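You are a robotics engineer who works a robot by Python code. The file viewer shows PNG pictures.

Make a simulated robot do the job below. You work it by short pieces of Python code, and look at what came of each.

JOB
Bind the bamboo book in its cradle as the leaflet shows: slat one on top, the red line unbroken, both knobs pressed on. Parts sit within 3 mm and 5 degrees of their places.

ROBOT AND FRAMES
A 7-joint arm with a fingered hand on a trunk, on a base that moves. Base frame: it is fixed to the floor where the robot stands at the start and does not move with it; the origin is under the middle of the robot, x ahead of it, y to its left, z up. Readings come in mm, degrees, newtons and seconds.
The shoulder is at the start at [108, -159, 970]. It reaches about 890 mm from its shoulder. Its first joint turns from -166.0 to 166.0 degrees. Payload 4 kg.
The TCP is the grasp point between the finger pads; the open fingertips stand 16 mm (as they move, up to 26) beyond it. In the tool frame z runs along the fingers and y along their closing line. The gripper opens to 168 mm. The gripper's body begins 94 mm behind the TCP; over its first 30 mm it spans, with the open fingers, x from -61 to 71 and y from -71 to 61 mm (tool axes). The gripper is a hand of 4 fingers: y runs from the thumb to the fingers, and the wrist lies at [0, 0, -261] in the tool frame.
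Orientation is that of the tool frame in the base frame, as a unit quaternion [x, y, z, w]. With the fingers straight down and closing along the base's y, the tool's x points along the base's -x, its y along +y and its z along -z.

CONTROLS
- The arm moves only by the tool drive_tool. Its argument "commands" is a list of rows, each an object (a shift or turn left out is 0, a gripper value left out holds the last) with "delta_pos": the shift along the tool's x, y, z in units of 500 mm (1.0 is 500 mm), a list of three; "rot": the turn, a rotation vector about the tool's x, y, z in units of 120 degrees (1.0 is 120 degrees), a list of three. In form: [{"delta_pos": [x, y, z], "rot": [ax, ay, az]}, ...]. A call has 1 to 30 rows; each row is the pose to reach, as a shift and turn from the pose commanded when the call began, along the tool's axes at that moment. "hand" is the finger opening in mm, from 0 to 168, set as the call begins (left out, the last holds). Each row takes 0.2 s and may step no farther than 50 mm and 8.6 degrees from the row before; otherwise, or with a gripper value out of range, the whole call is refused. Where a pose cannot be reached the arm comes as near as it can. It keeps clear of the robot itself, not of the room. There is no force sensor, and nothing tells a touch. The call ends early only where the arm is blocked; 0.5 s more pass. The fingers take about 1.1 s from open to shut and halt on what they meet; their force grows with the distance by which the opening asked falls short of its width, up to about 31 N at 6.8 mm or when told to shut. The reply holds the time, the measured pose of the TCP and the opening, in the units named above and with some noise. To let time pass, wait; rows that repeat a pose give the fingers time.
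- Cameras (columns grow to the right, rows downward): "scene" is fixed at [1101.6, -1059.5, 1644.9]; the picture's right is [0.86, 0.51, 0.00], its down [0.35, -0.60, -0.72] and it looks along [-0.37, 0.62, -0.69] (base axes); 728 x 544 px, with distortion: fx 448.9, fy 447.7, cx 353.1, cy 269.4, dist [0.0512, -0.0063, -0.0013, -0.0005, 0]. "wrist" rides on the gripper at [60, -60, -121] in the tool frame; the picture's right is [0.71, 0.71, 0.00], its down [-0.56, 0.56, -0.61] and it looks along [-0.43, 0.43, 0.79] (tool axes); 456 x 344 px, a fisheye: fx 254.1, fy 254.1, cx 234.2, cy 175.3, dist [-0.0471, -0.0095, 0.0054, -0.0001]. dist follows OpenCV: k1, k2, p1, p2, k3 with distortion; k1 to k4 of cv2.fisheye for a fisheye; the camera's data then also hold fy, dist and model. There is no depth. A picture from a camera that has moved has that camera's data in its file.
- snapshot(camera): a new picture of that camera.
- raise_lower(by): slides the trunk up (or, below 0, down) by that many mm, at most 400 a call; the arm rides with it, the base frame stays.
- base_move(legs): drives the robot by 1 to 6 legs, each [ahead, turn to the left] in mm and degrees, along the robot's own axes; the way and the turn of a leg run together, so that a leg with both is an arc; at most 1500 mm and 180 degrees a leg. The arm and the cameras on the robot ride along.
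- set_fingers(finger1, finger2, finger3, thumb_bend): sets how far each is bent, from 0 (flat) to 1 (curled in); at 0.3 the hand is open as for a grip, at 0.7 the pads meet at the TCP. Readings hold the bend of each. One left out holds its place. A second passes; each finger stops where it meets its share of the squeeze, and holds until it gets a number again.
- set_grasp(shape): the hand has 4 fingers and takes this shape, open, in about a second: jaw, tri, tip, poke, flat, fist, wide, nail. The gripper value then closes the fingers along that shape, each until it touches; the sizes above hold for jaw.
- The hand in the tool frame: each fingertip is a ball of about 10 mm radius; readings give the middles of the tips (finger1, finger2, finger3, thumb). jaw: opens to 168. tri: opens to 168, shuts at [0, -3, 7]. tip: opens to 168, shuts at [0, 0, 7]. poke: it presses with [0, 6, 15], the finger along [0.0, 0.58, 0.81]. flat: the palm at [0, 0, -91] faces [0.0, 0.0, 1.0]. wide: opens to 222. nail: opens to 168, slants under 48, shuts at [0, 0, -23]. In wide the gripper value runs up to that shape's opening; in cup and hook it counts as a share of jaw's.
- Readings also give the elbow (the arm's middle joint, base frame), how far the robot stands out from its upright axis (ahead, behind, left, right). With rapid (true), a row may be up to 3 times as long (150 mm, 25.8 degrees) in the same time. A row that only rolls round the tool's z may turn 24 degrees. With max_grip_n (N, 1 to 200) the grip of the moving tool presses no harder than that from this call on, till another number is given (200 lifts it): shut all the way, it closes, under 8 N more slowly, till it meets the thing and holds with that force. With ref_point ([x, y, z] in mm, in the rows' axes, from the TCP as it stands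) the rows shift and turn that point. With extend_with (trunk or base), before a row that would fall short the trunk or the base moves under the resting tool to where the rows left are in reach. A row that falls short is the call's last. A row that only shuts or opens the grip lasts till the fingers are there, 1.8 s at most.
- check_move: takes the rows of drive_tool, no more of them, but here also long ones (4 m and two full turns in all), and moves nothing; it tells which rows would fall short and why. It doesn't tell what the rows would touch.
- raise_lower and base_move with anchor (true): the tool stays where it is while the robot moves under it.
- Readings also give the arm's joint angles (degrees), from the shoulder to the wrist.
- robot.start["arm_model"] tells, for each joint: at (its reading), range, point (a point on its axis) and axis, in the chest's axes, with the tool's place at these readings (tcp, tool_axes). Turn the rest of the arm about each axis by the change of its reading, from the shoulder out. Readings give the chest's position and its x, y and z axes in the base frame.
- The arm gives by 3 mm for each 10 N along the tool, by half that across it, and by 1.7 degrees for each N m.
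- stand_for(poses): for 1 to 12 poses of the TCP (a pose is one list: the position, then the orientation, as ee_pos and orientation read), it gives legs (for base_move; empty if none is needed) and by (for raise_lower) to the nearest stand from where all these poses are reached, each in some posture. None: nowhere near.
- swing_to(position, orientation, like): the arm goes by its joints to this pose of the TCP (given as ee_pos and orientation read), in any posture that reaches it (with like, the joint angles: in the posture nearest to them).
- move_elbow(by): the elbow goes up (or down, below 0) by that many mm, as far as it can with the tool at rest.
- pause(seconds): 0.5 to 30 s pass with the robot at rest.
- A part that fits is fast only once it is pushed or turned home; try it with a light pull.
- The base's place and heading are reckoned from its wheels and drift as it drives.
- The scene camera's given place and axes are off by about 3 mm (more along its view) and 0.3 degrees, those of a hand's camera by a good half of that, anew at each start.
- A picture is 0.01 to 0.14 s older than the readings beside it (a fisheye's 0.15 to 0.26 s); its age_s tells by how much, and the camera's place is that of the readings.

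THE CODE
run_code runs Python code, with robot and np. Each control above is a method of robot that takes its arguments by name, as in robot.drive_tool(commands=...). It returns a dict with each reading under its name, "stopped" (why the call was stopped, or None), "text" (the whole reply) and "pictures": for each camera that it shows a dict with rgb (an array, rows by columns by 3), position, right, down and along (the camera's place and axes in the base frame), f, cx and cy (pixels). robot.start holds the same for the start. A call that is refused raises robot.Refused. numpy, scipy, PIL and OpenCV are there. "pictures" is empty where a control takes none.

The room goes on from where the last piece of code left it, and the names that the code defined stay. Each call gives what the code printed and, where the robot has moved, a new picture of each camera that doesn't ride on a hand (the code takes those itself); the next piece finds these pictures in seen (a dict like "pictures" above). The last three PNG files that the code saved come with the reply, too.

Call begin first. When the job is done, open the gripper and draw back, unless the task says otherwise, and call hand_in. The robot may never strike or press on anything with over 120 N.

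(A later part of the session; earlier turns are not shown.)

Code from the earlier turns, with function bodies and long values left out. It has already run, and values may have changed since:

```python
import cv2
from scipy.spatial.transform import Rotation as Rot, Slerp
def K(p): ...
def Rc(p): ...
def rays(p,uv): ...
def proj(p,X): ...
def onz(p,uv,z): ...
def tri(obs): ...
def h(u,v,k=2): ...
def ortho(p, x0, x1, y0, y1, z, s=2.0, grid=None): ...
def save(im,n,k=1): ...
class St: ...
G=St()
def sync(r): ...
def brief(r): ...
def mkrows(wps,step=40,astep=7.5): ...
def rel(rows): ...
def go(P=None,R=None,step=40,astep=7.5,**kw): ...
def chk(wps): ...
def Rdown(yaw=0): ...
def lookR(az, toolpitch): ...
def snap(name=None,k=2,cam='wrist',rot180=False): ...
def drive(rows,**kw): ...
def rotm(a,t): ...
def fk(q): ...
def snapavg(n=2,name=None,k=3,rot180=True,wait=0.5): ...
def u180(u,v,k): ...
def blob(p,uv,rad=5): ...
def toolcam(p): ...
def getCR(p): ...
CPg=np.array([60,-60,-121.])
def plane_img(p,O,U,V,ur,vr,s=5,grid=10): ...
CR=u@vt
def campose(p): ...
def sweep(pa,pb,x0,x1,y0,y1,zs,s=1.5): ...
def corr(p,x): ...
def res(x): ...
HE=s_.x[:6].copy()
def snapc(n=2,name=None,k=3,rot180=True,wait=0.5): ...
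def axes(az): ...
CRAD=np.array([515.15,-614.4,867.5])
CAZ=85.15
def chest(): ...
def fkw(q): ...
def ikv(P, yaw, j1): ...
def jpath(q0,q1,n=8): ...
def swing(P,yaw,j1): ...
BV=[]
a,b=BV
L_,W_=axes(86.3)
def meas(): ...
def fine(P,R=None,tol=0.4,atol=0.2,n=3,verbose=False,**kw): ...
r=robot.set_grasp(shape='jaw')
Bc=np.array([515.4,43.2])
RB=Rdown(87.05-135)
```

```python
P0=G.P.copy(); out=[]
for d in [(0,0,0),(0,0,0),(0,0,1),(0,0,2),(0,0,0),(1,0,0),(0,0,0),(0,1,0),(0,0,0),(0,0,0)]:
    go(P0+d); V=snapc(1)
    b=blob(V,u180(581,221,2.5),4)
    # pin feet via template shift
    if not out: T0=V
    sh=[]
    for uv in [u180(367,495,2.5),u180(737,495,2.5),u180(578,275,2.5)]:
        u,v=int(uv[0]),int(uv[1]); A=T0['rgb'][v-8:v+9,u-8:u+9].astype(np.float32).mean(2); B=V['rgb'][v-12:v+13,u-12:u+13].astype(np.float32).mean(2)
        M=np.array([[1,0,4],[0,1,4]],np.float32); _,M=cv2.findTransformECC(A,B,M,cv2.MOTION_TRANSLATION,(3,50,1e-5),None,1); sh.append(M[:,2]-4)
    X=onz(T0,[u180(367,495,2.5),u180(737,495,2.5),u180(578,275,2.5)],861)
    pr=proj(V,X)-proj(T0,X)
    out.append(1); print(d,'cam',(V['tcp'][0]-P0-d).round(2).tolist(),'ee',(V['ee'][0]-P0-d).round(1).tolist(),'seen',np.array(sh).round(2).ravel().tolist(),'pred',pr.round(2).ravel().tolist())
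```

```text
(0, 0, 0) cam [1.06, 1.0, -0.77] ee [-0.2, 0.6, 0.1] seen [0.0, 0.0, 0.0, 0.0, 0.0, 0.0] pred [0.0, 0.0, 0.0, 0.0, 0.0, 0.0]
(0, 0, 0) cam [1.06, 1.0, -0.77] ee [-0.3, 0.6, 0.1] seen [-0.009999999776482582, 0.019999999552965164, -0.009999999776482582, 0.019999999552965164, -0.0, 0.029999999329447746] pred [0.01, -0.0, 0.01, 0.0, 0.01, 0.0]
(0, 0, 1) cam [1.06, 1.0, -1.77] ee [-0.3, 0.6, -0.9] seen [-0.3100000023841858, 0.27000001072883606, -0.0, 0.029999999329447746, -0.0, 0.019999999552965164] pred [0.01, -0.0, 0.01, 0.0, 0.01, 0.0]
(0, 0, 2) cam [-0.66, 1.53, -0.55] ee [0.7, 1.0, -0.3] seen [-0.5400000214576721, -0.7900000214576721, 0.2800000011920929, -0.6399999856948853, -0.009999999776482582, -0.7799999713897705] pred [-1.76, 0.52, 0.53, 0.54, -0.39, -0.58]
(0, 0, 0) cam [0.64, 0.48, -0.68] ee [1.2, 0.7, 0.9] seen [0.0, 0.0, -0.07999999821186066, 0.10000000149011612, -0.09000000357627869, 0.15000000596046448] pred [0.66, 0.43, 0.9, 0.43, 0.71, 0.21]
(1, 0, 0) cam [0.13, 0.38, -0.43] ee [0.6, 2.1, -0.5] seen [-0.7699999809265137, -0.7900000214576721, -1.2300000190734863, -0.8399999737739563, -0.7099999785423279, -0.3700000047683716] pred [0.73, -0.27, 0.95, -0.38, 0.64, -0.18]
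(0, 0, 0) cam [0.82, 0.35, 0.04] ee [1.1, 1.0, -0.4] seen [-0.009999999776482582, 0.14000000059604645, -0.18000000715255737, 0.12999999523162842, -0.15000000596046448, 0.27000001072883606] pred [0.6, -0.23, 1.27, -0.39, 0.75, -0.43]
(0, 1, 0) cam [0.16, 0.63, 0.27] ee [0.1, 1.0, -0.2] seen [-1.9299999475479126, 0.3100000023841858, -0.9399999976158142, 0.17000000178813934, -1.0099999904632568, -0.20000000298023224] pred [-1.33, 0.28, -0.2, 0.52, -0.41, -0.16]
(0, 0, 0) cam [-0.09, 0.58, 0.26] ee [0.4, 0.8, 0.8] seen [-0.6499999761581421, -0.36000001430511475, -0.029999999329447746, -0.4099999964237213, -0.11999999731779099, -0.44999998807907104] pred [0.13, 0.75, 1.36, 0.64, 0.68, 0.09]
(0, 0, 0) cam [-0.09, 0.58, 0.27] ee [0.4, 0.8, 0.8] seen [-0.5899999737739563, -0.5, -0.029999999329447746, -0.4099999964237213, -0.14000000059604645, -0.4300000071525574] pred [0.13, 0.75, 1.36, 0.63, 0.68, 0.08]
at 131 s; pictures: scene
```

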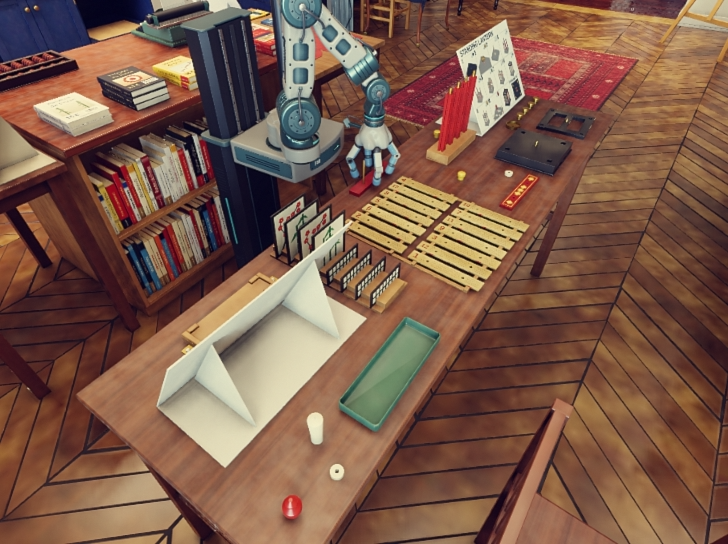

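```python
def track(A,B,uv,r=8,m=6,uvB=None):
    u,v=int(round(uv[0])),int(round(uv[1])); ub,vb=(u,v) if uvB is None else (int(round(uvB[0])),int(round(uvB[1])))
    a=A['rgb'][v-r:v+r+1,u-r:u+r+1].astype(np.float32); b=B['rgb'][vb-r-m:vb+r+m+1,ub-r-m:ub+r+m+1].astype(np.float32)
    c=cv2.matchTemplate(b,a,cv2.TM_CCOEFF_NORMED); j,i=np.unravel_index(c.argmax(),c.shape)
    M=np.array([[1,0,i],[0,1,j]],np.float32)
    try: _,M=cv2.findTransformECC(a.mean(2),b.mean(2),M,cv2.MOTION_TRANSLATION,(3,50,1e-5),None,1)
    except Exception as e: pass
    return np.array([M[0,2]-m+ub-u,M[1,2]-m+vb-v],float)
def f2(a): return np.round(np.array(a,float),2).tolist()
G.P=G.P+np.array([0.5,0.7,-0.2])   # mean offset seen
prev=None
for z in (874,871,869,867.5,866,864.5,863):
    go([*Bc,z],RB,step=8); V=snapc(2)
    if prev is None: T0=V; prev=1
    print(z,'cam',f2(V['tcp'][0][2]-z),'ee',f2(V['ee'][0][2]-z),'tipz',V['tips'][:,2],'tips',[f2(track(T0,V,u180(*uv,2.5),12)) for uv in [(415,365),(690,365),(218,592),(880,592)]],G.r['joint angles'][:4],G.r['chest position'][2])
    if V['tcp'][0][2]-z>1.8 and V['ee'][0][2]-z>1.8: break
save(V['rgb'][::-1,::-1].copy(),'w0.png',2.5)
```

```text
874 cam 0.05 ee 0.6 tipz [6.7 6.2 5.4 6.9] tips [[0.0, 0.0], [0.0, 0.0], [0.0, 0.0], [0.0, 0.0]] [41.0, -85.1, 0.6, 147.8] 1099.0
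871 cam -0.21 ee 0.3 tipz [6.7 6.2 5.4 6.9] tips [[0.29, 0.27], [-0.13, 0.12], [0.04, -0.09], [-0.01, 0.0]] [42.4, -86.4, 1.3, 146.9] 1095.1
869 cam 0.82 ee 0.7 tipz [6.7 6.2 5.4 6.9] tips [[0.15, 0.28], [-0.31, 0.22], [0.02, -0.09], [-0.01, 0.01]] [42.3, -86.4, 1.6, 147.0] 1095.1
867.5 cam 0.54 ee -0.8 tipz [6.7 6.2 5.4 6.9] tips [[-0.02, 0.19], [-0.26, 0.25], [0.04, -0.1], [-0.0, 0.01]] [42.3, -86.3, 2.0, 147.1] 1095.1
866 cam 0.06 ee 2.1 tipz [6.7 6.2 5.4 7.1] tips [[-0.11, 0.21], [-0.29, 0.04], [0.01, 0.0], [0.03, -0.02]] [42.2, -86.2, 2.2, 147.0] 1095.1
864.5 cam 0.96 ee 3.4 tipz [6.7 6.2 5.4 7.1] tips [[-0.03, 0.23], [-0.4, 0.1], [0.07, -0.09], [-0.3, 0.05]] [41.3, -85.6, 1.0, 147.4] 1091.7
863 cam 2.45 ee 4.9 tipz [6.7 6.6 5.4 7.6] tips [[-0.27, 0.03], [-0.33, -0.06], [0.03, -0.02], [-0.53, -0.06]] [41.5, -85.7, 1.1, 147.3] 1091.8
at 138 s; pictures: scene, w0.png
```

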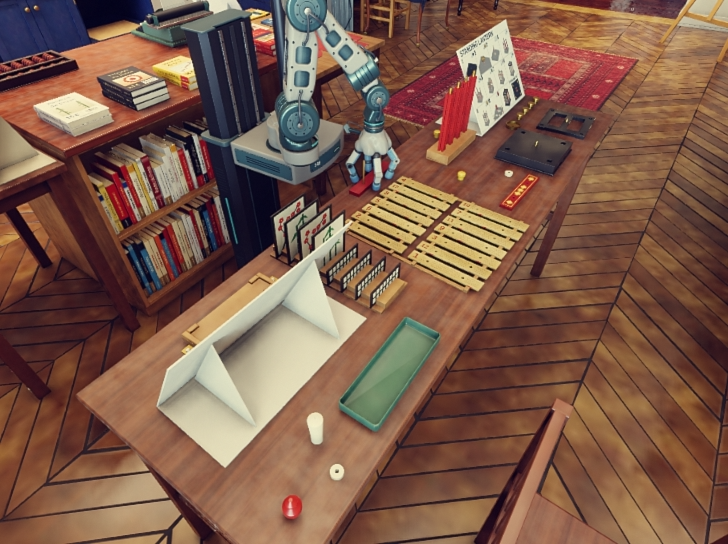

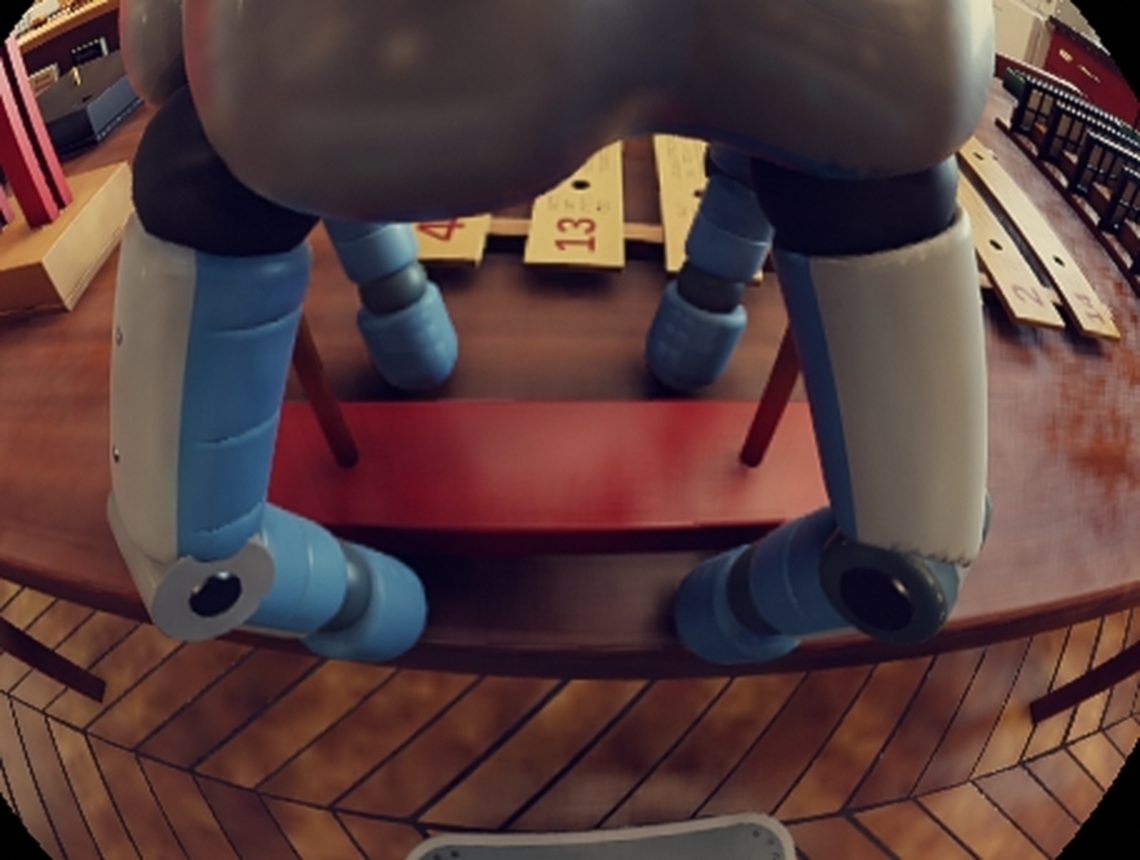

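```python
go([*Bc,869],RB); go([*Bc,867.3],RB)
r=go(hand=0,max_grip_n=15); print(brief(r),r['fingertips'],r['bend'])
Va=snapc(2,'w0.png',2.5); print(Va['tcp'][0])
r=go([*Bc,890],RB,step=8); Vb=snapc(2,'w1.png',2.5); print(brief(G.r),G.r['fingertips'])
print([f2(track(Va,Vb,u180(*uv,2.5),8)) for uv in [(347,460),(750,460)]])
```

```text
t=141.3 pos=[516.0, 43.0, 867.7] q=[0.406, 0.914, 0.003, 0.0] w=56.6 stop=None J=[41.2, -85.2, -0.4, 147.8, -0.1, 32.3, 1.8] [[36.6, 0.2, 5.2], [0.0, 35.8, 5.9], [-36.1, 0.1, 5.1], [0.7, -36.3, 5.4]] [0.57, 0.58, 0.57, 0.57]
[516.2  43.5 867.8]
t=143.4 pos=[514.8, 42.9, 890.2] q=[0.406, 0.914, 0.004, 0.001] w=56.6 stop=None J=[41.5, -85.9, -5.4, 146.6, -0.1, 38.4, 2.2] [[36.6, 0.2, 5.2], [0.0, 35.8, 5.9], [-36.1, 0.1, 5.1], [0.7, -36.3, 5.4]]
[[0.08, -0.01], [0.04, -0.04]]
at 143 s; pictures: scene, w0.png, w1.png
```

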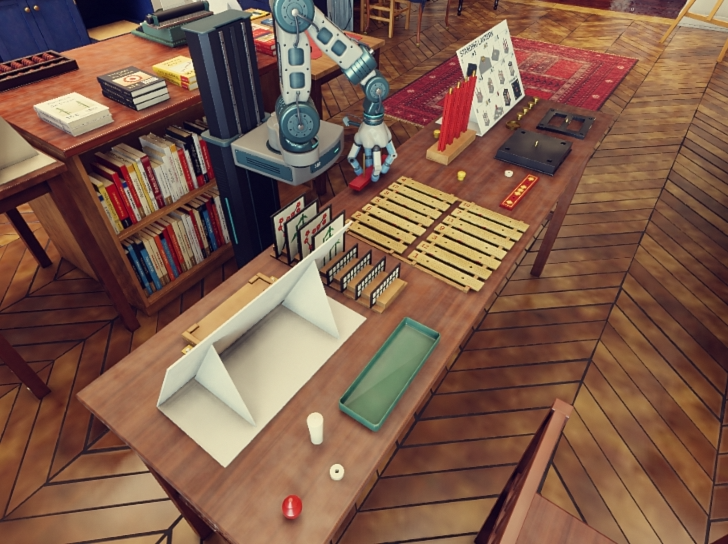

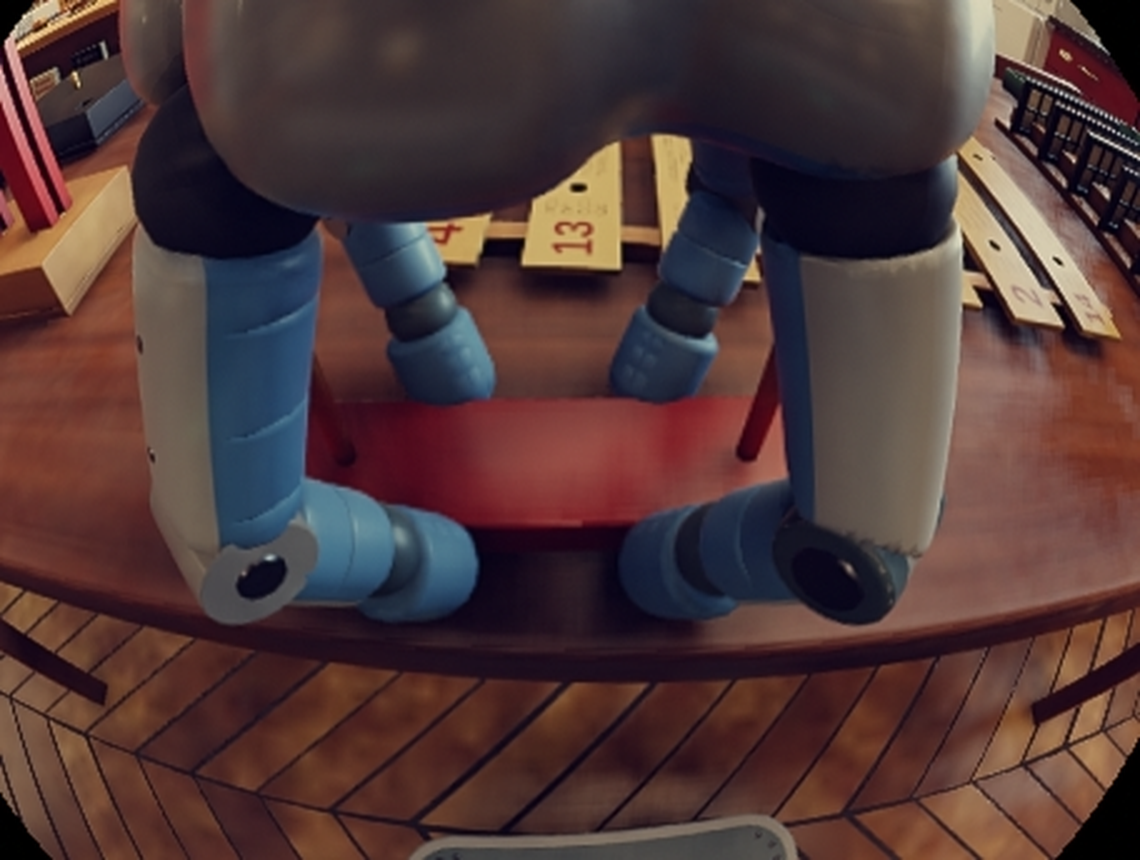

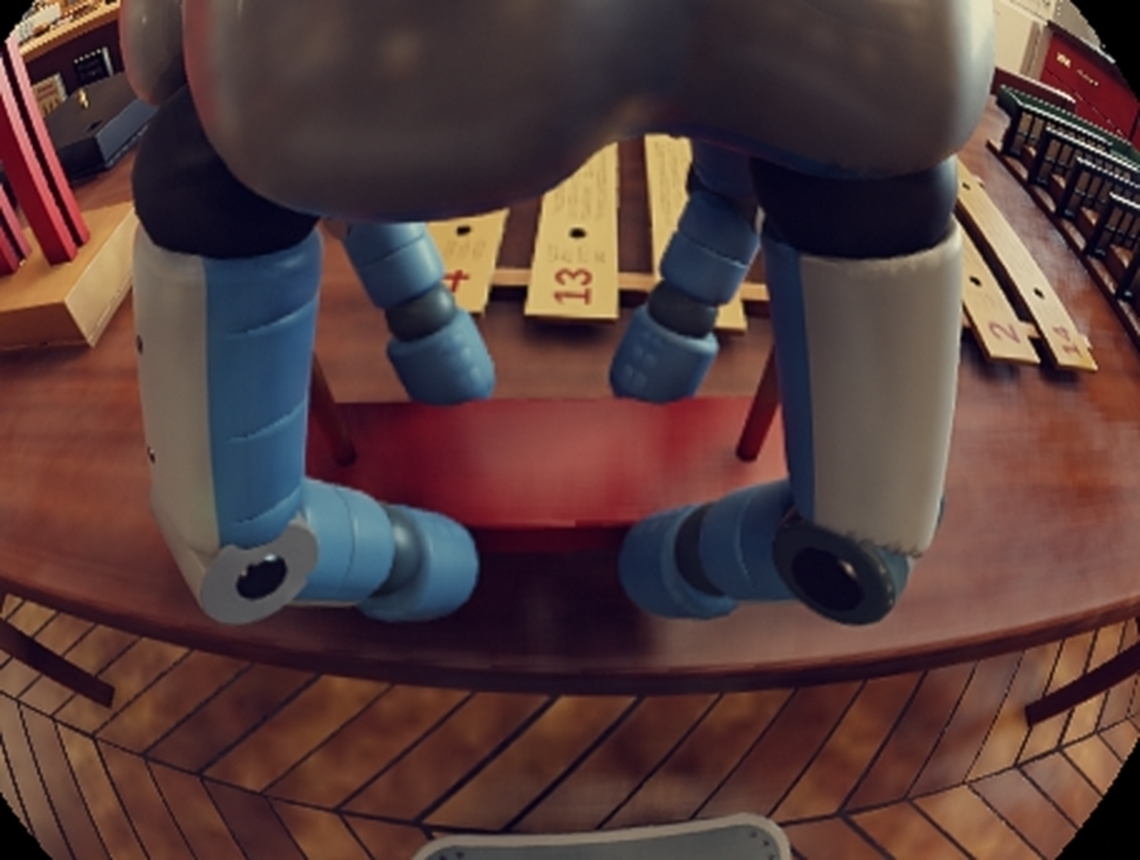

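```python
def tcam(p):
    q=dict(p); q['position']=CPg+HE[:3]; M=Rot.from_rotvec(np.radians(HE[3:6])).as_matrix()@CR; q['right'],q['down'],q['along']=M.T; return q
q=tcam(Vb); d=np.array([1,1,0])/2**.5; e=np.array([1,-1,0])/2**.5
save(plane_img(q,[0,0,6.5],d,e,(-70,70),(-30,30),9,5),'o.png')
r=drive(mkrows([([*Bc,1000],RB),([540,0,1045],RB),([540,-200,1045],RB),([505,-470,1045],Rdown(CAZ-135))],30)); print(brief(r))
if G.ok:
    r=drive(mkrows([([495,-565,1025],None),([505,-595,960],None),([515,-614,925],None)],25)); print(brief(r))
V=snapc(2,'w0.png',2.5); print([f2(track(Va,V,u180(*uv,2.5),8)) for uv in [(347,460),(750,460)]])
```

```text
t=148.7 pos=[505.8, -471.7, 1043.4] q=[0.421, 0.907, 0.002, 0.002] w=56.4 stop=None J=[87.5, -37.8, 18.2, 83.0, -2.2, 78.7, -87.9]
t=151.0 pos=[513.9, -614.1, 924.5] q=[0.421, 0.907, 0.002, 0.002] w=56.4 stop=None J=[80.7, -20.0, 52.7, 50.8, -1.5, 76.5, -99.5]
[[0.68, 2.25], [0.1, 0.11]]
at 151 s; pictures: scene, o.png, w0.png
```

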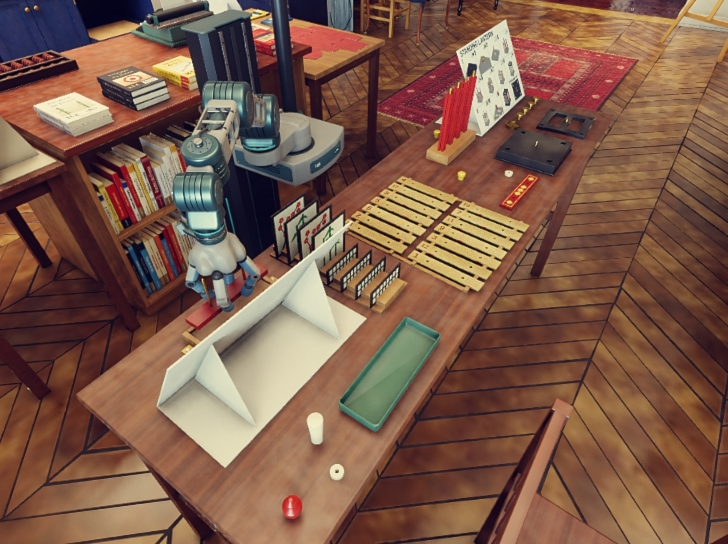

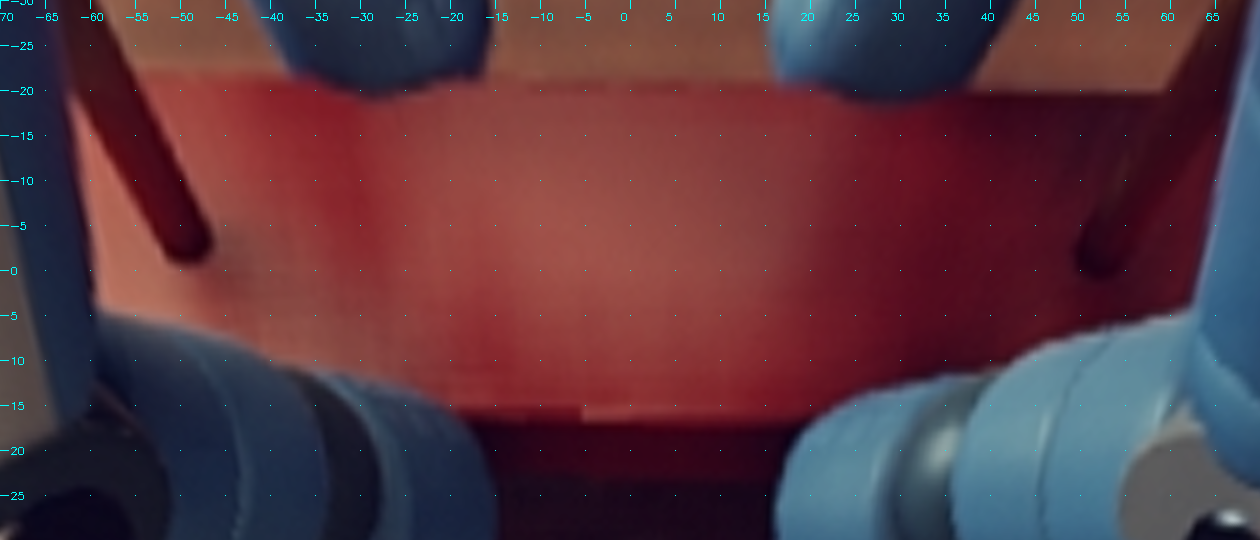

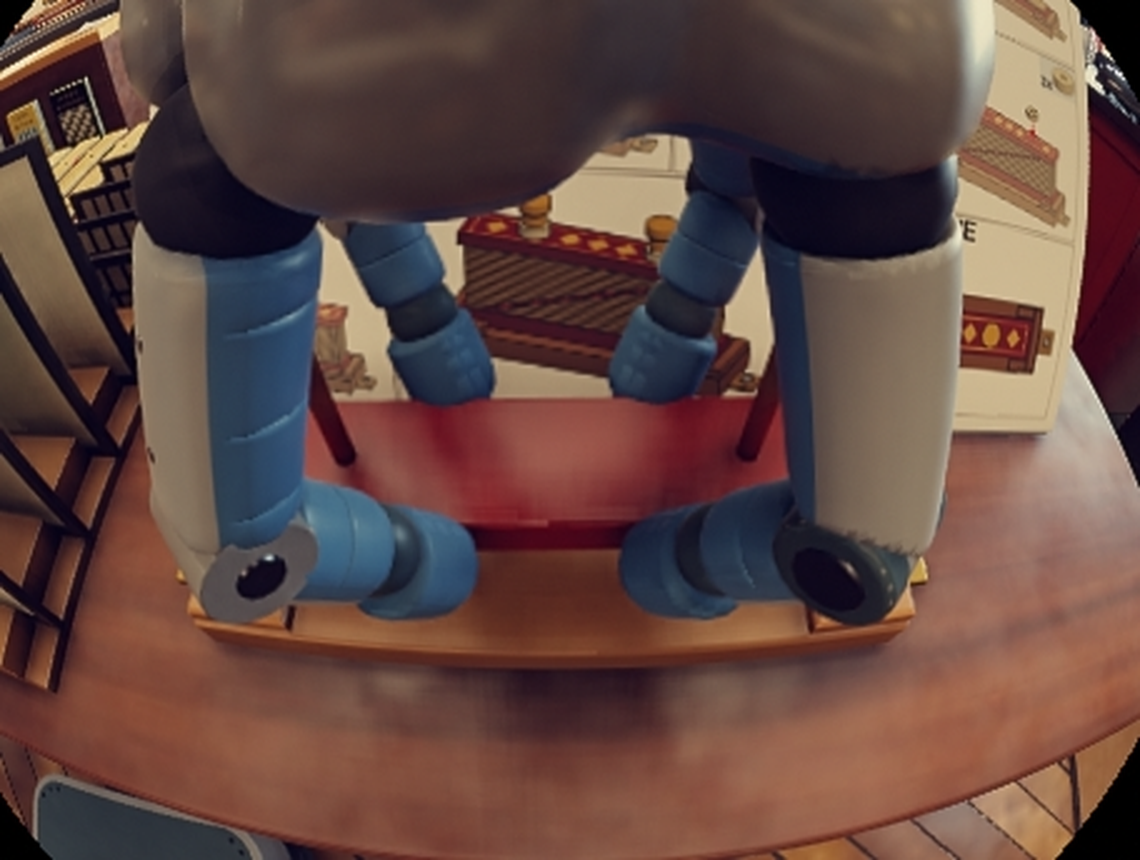

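```python
RP=Rdown(CAZ-135.85); off=RP.apply(1.5*d-1.4*e); PT_=np.array([CRAD[0]-off[0],CRAD[1]-off[1]]); print(PT_)
errs=[]
for z in (910,900,895):
    go([*PT_,z],RP,step=10); V=snapc(2); errs.append(V['tcp'][0]-G.P); print(f2(V['tcp'][0]-G.P),f2(V['ee'][0]-G.P),f2(np.degrees((V['tcp'][1]*RP.inv()).as_rotvec())))
save(V['rgb'][::-1,::-1].copy(),'w0.png',2.5)
L_,W_=axes(CAZ)
save(np.vstack([plane_img(V,[*CRAD[:2],z],-L_,-W_,(-125,125),(-40,40),6,5) for z in (872.5,895-5.3)]),'o.png')
```

```text
[ 513.6 -615.8]
[0.16, -0.3, -0.46] [0.39, 0.45, -0.4] [0.07, -0.3, -0.05]
[-0.73, -0.58, -0.98] [1.29, -0.25, -0.3] [-0.0, -0.35, 0.07]
[-0.53, -0.44, -0.92] [0.19, -0.15, -0.6] [0.09, -0.4, 0.03]
at 155 s; pictures: scene, w0.png, o.png
```

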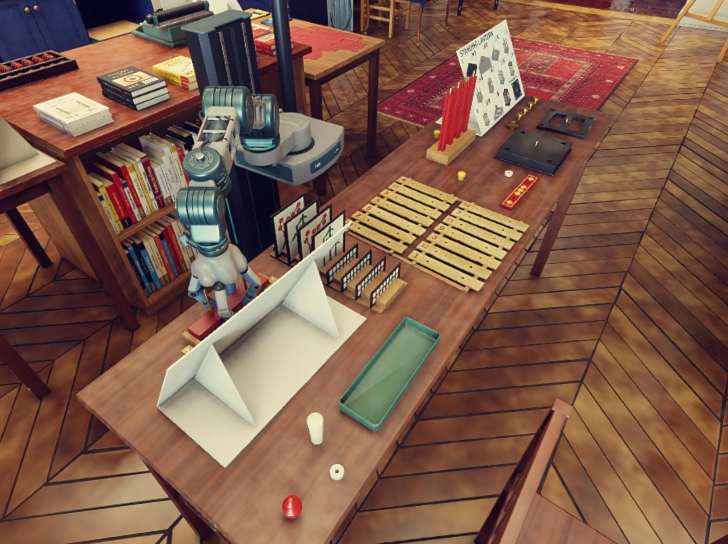

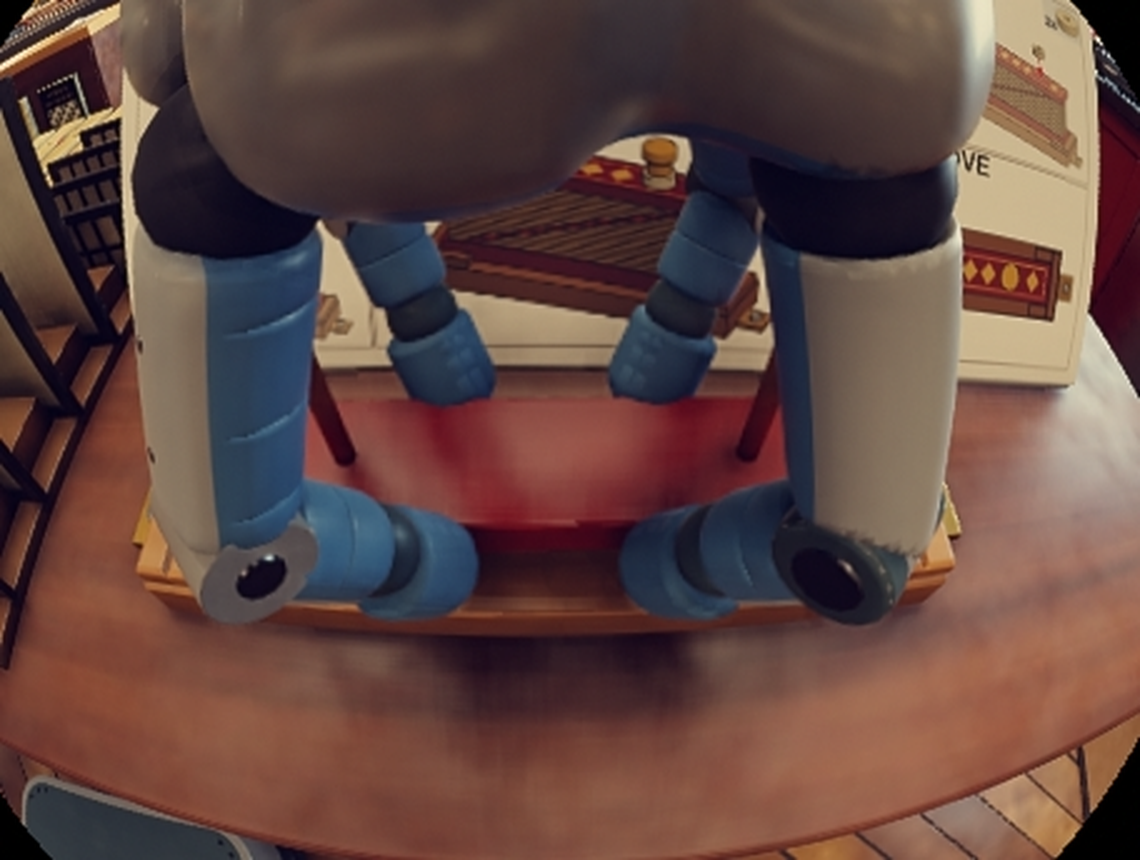

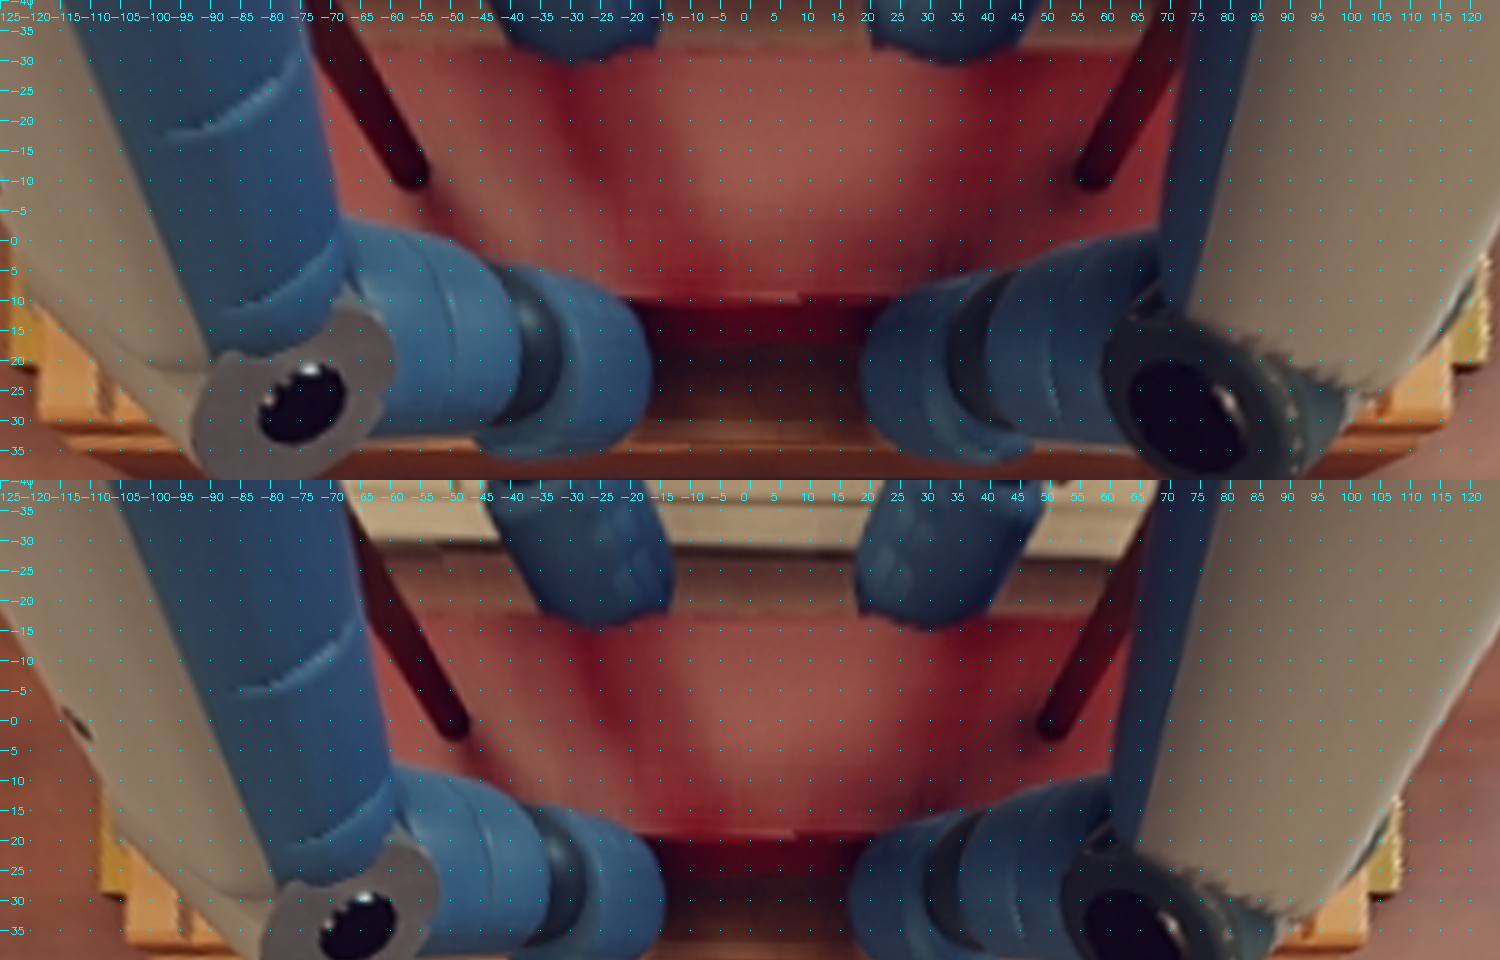

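```python
PT2=PT_+(1.1*L_+0.3*W_)[:2]
for z in (892,889,887,885.3):
    go([*PT2,z],RP,step=10); V=snapc(2); print(z,f2(V['tcp'][0]-G.P),f2(V['ee'][0]-G.P),[f2(track(Vb,V,u180(*uv,2.5),8)) for uv in [(347,460),(750,460)]])
save(np.vstack([plane_img(V,[*CRAD[:2],z],-L_,-W_,(-125,125),(-40,40),6,5) for z in (872.5,879.5)]),'o.png')
```

```text
892 [-0.84, -0.34, -1.22] [-0.9, -0.72, -0.9] [[0.22, 1.83], [0.1, -0.11]]
889 [-0.8, -0.45, -0.71] [1.0, -0.52, -1.3] [[0.46, 2.42], [0.08, 0.04]]
887 [-0.86, -1.7, -0.46] [-0.4, 0.68, -1.1] [[-0.99, -0.01], [0.09, 0.21]]
885.3 [0.99, -0.38, -1.11] [-0.2, 0.28, -1.1] [[0.32, 2.48], [0.15, 0.06]]
at 160 s; pictures: scene, o.png
```

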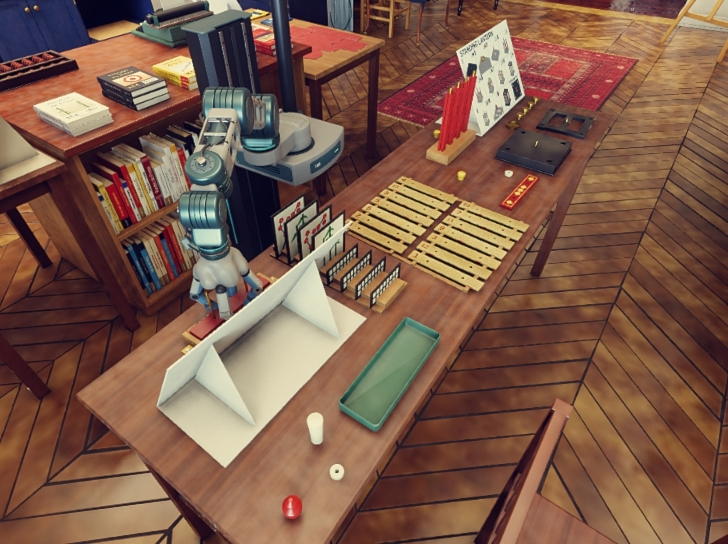

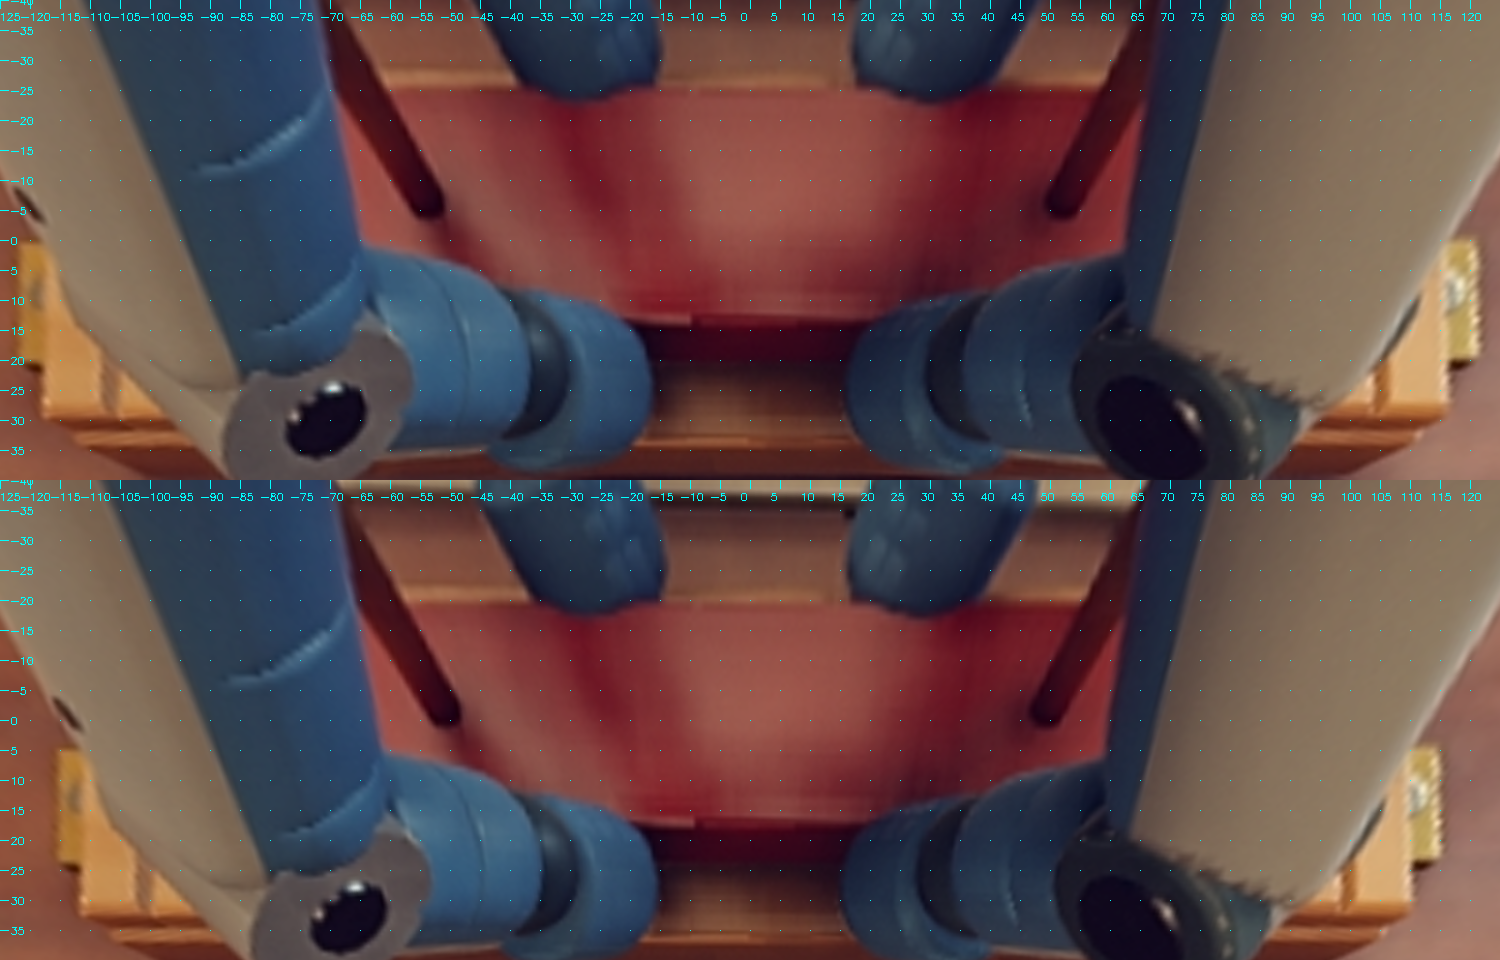

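```python
go([*PT2,884.3],RP); r=go(hand=86); print(brief(r))
r=go([*PT2,930],RP,step=15); r=go([PT2[0]-15,PT2[1]+10,975],RP,step=25,hand=150)
V=snapc(2,'w0.png',2.5); print(brief(G.r))
save(np.vstack([plane_img(V,[*CRAD[:2],z],-L_,-W_,(-125,125),(-40,40),6,5) for z in (872.5,879.5)]),'o.png')
```

```text
t=162.4 pos=[514.3, -615.0, 882.9] q=[0.427, 0.904, 0.002, 0.002] w=86.6 stop=None J=[81.4, -20.9, 55.2, 54.5, -1.0, 70.2, -99.1]
t=165.0 pos=[498.7, -605.1, 974.1] q=[0.427, 0.904, 0.003, 0.002] w=152.1 stop=None J=[82.6, -21.3, 46.1, 52.5, -2.3, 81.3, -98.6]
at 165 s; pictures: scene, w0.png, o.png
```

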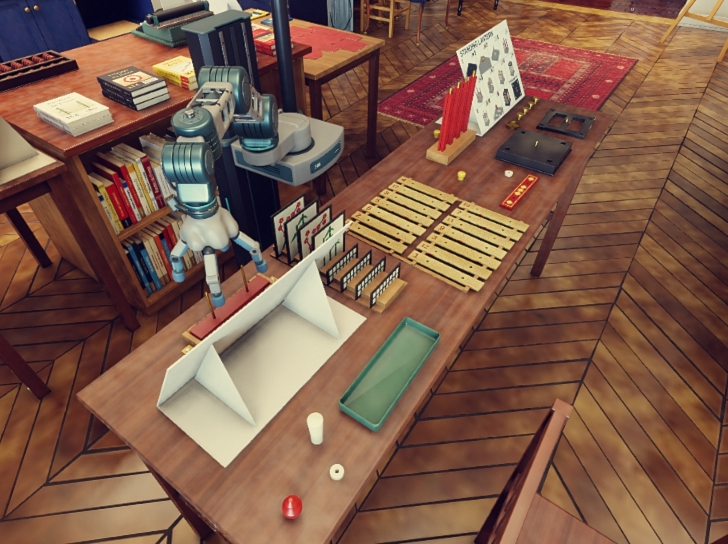

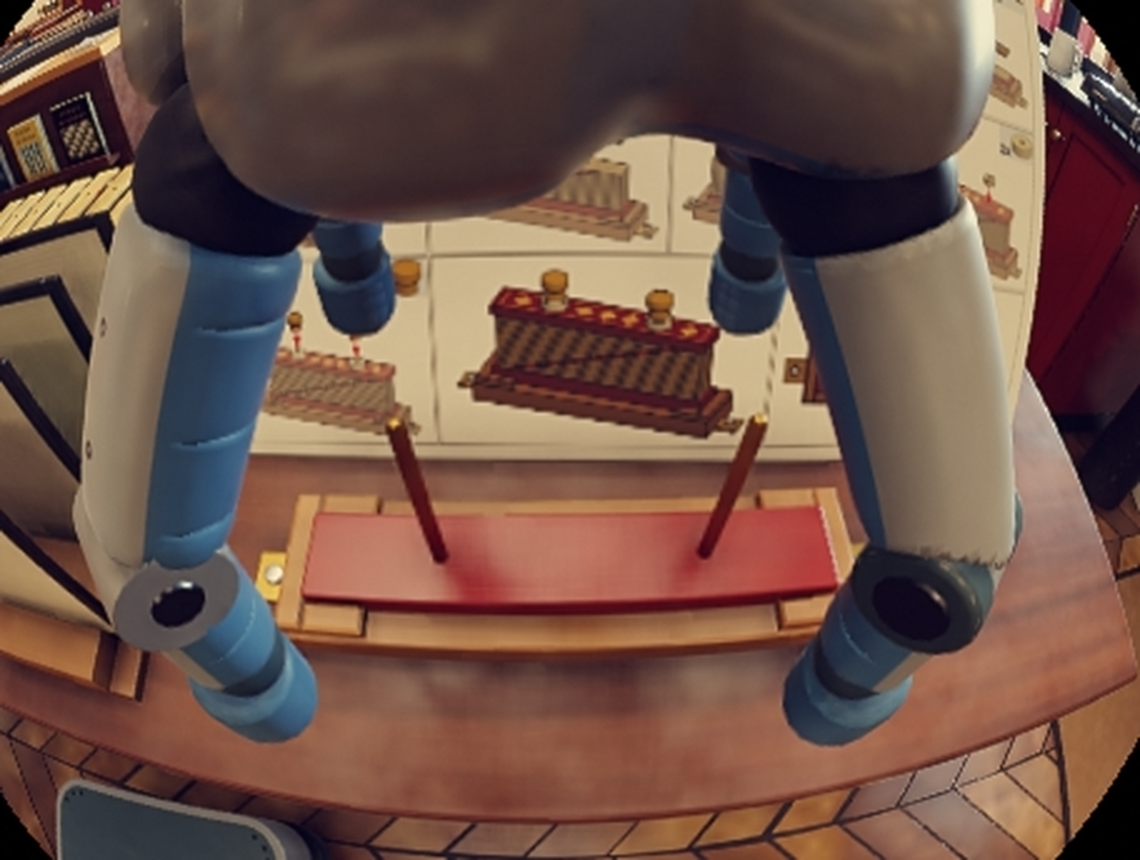

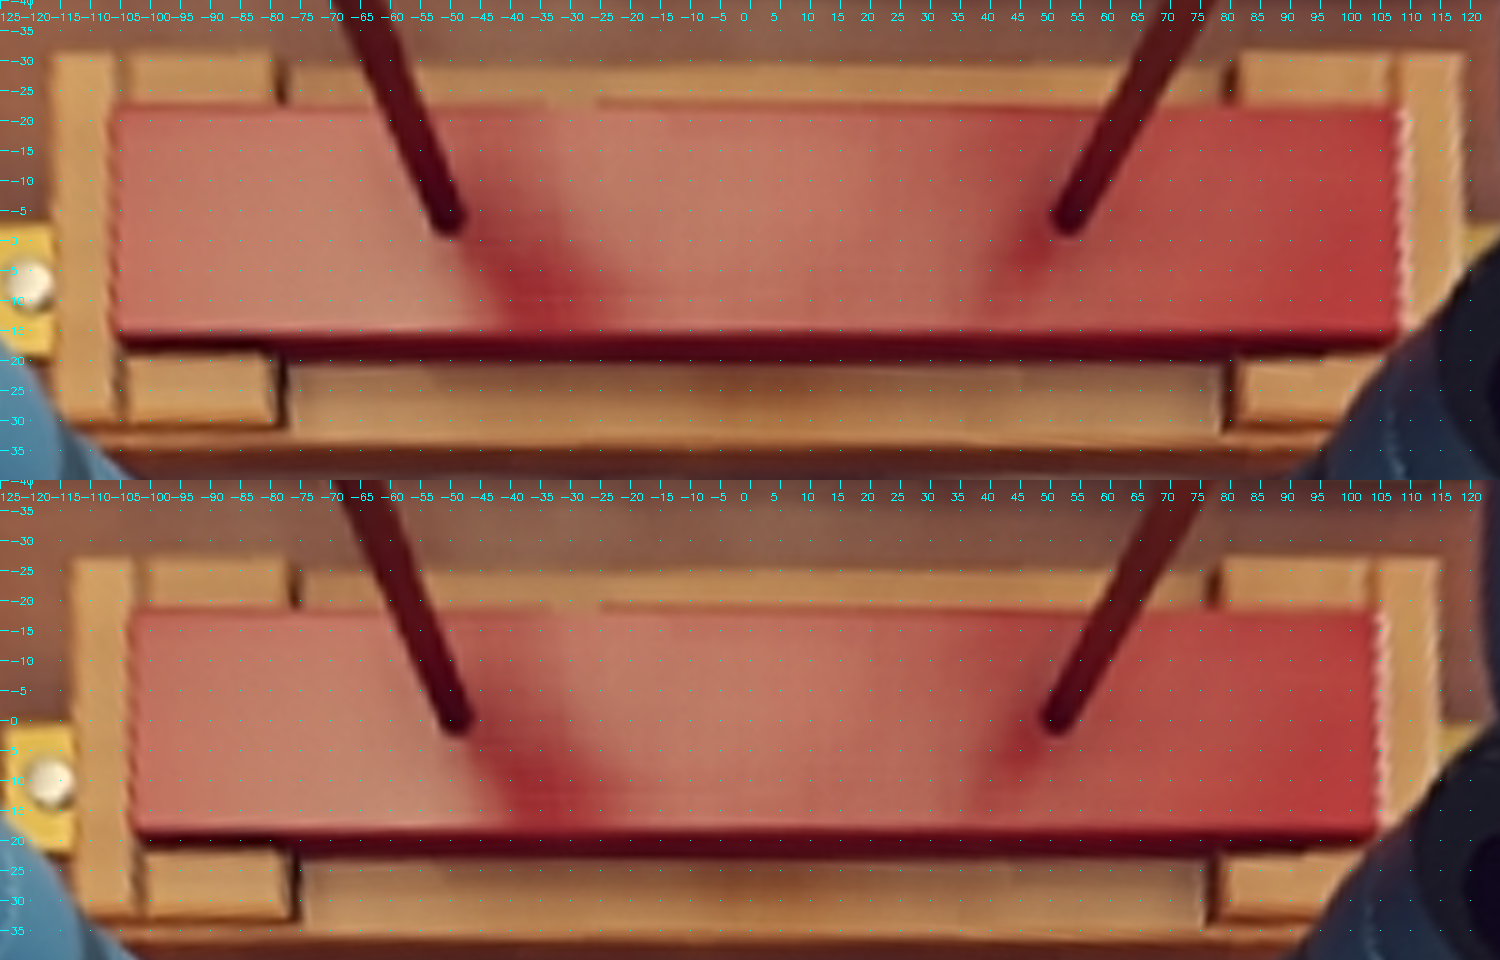

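```python
r=go([470,-540,1030],RP,step=25); print(brief(r))
r=go([480,-380,1080],RP,step=30); print(brief(r))
r=go([530,-170,1090],RP,step=30); print(brief(r))
r=robot.raise_lower(by=min(20,r['trunk travel left (down, up)'][1])); sync(r); print(r['chest position'])
r=robot.base_move(legs=[[0,-68],[127,0],[0,63.3]]); sync(r); print(r['text'])
```

```text
t=166.2 pos=[468.0, -539.5, 1027.8] q=[0.427, 0.904, 0.001, 0.004] w=152.1 stop=None J=[88.7, -30.2, 26.8, 73.4, -1.6, 79.6, -96.4]
t=167.8 pos=[480.3, -379.7, 1079.5] q=[0.428, 0.904, 0.0, 0.004] w=152.1 stop=None J=[88.7, -47.2, -0.5, 99.5, -0.9, 80.6, -80.1]
t=169.8 pos=[526.6, -170.6, 1089.5] q=[0.428, 0.904, 0.0, 0.004] w=152.1 stop=None J=[70.4, -67.5, -18.8, 115.6, 0.6, 82.9, -42.9]
[173.9, -1.2, 1103.7]
t: 177.7
ee_pos: [550.1, -340.6, 1106.4]
orientation: [0.486, 0.874, 0.002, 0.002]
width: 152.1
shape: jaw
bend: [0.34, 0.35, 0.35, 0.34]
fingertips: [[85.2, -0.2, 7.3], [0.2, 84.2, 6.8], [-84.1, 0.0, 7.4], [-0.4, -84.3, 7.2]]
joint angles: [72.0, -68.5, -17.7, 114.3, -1.2, 83.1, -41.8]
elbow: [265.8, -286.5, 1365.4]
trunk travel left (down, up): [-588.0, 2.0]
robot x, y, heading: [224.2, -124.7, -7.7]
stands out: [436.0, 255.0, 267.0, 267.0]
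chest position: [219.6, -122.4, 1104.7]
chest axes: [[0.991, -0.1339, 0.0001], [0.1339, 0.991, 0.0002], [-0.0001, -0.0002, 1.0]]
at 178 s; pictures: scene
```

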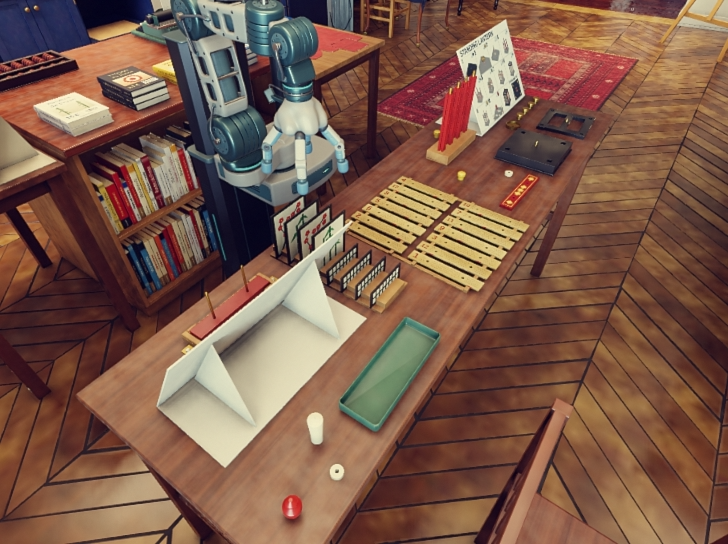

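```python
G.P=G.P+np.array([0,0,0])
YP=CAZ-180-45   # camera at the +y end, looking along -y
r=go([505,-470,1050],Rdown(-50),hand=56); print(brief(r))
PV=[]
for i,(P,yaw) in enumerate([([515,-614,1000],-50),([500,-614,990],-95),([515.15,-614.4,1000],YP),([515.15,-614.4,975],YP)]):
    r=go(P,Rdown(yaw),step=25)
    if not G.ok: break
    V=snapc(3,f'w{i}.png' if i!=2 else None,2.5); PV.append(V); print(brief(G.r), V['tcp'][0])
```

```text
t=178.9 pos=[503.5, -469.5, 1050.2] q=[0.423, 0.906, 0.002, 0.0] w=83.7 stop=None J=[85.6, -56.5, -6.1, 114.6, -0.9, 71.5, -76.0]
t=181.4 pos=[514.6, -614.2, 1000.3] q=[0.423, 0.906, 0.001, 0.0] w=55.9 stop=None J=[85.0, -40.1, 19.2, 93.7, -0.2, 67.0, -92.4] [ 514.  -613.2 1000.5]
t=183.4 pos=[499.3, -613.6, 991.2] q=[0.737, 0.676, -0.001, 0.001] w=55.9 stop=None J=[83.4, -36.4, 17.3, 98.5, 0.1, 63.9, -49.9] [ 498.2 -614.   990. ]
t=185.6 pos=[515.4, -612.6, 1000.8] q=[0.939, 0.343, 0.003, 0.001] w=55.9 stop=None J=[78.3, -31.1, 16.8, 97.2, -0.6, 65.9, -4.7] [ 513.8 -612.4  999.8]
t=186.7 pos=[514.3, -612.0, 974.7] q=[0.939, 0.344, 0.002, 0.001] w=55.9 stop=None J=[78.4, -31.3, 18.5, 100.0, -0.5, 61.4, -4.7] [ 514.7 -612.5  974.9]
at 187 s; pictures: scene, w0.png, w1.png, w3.png
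```

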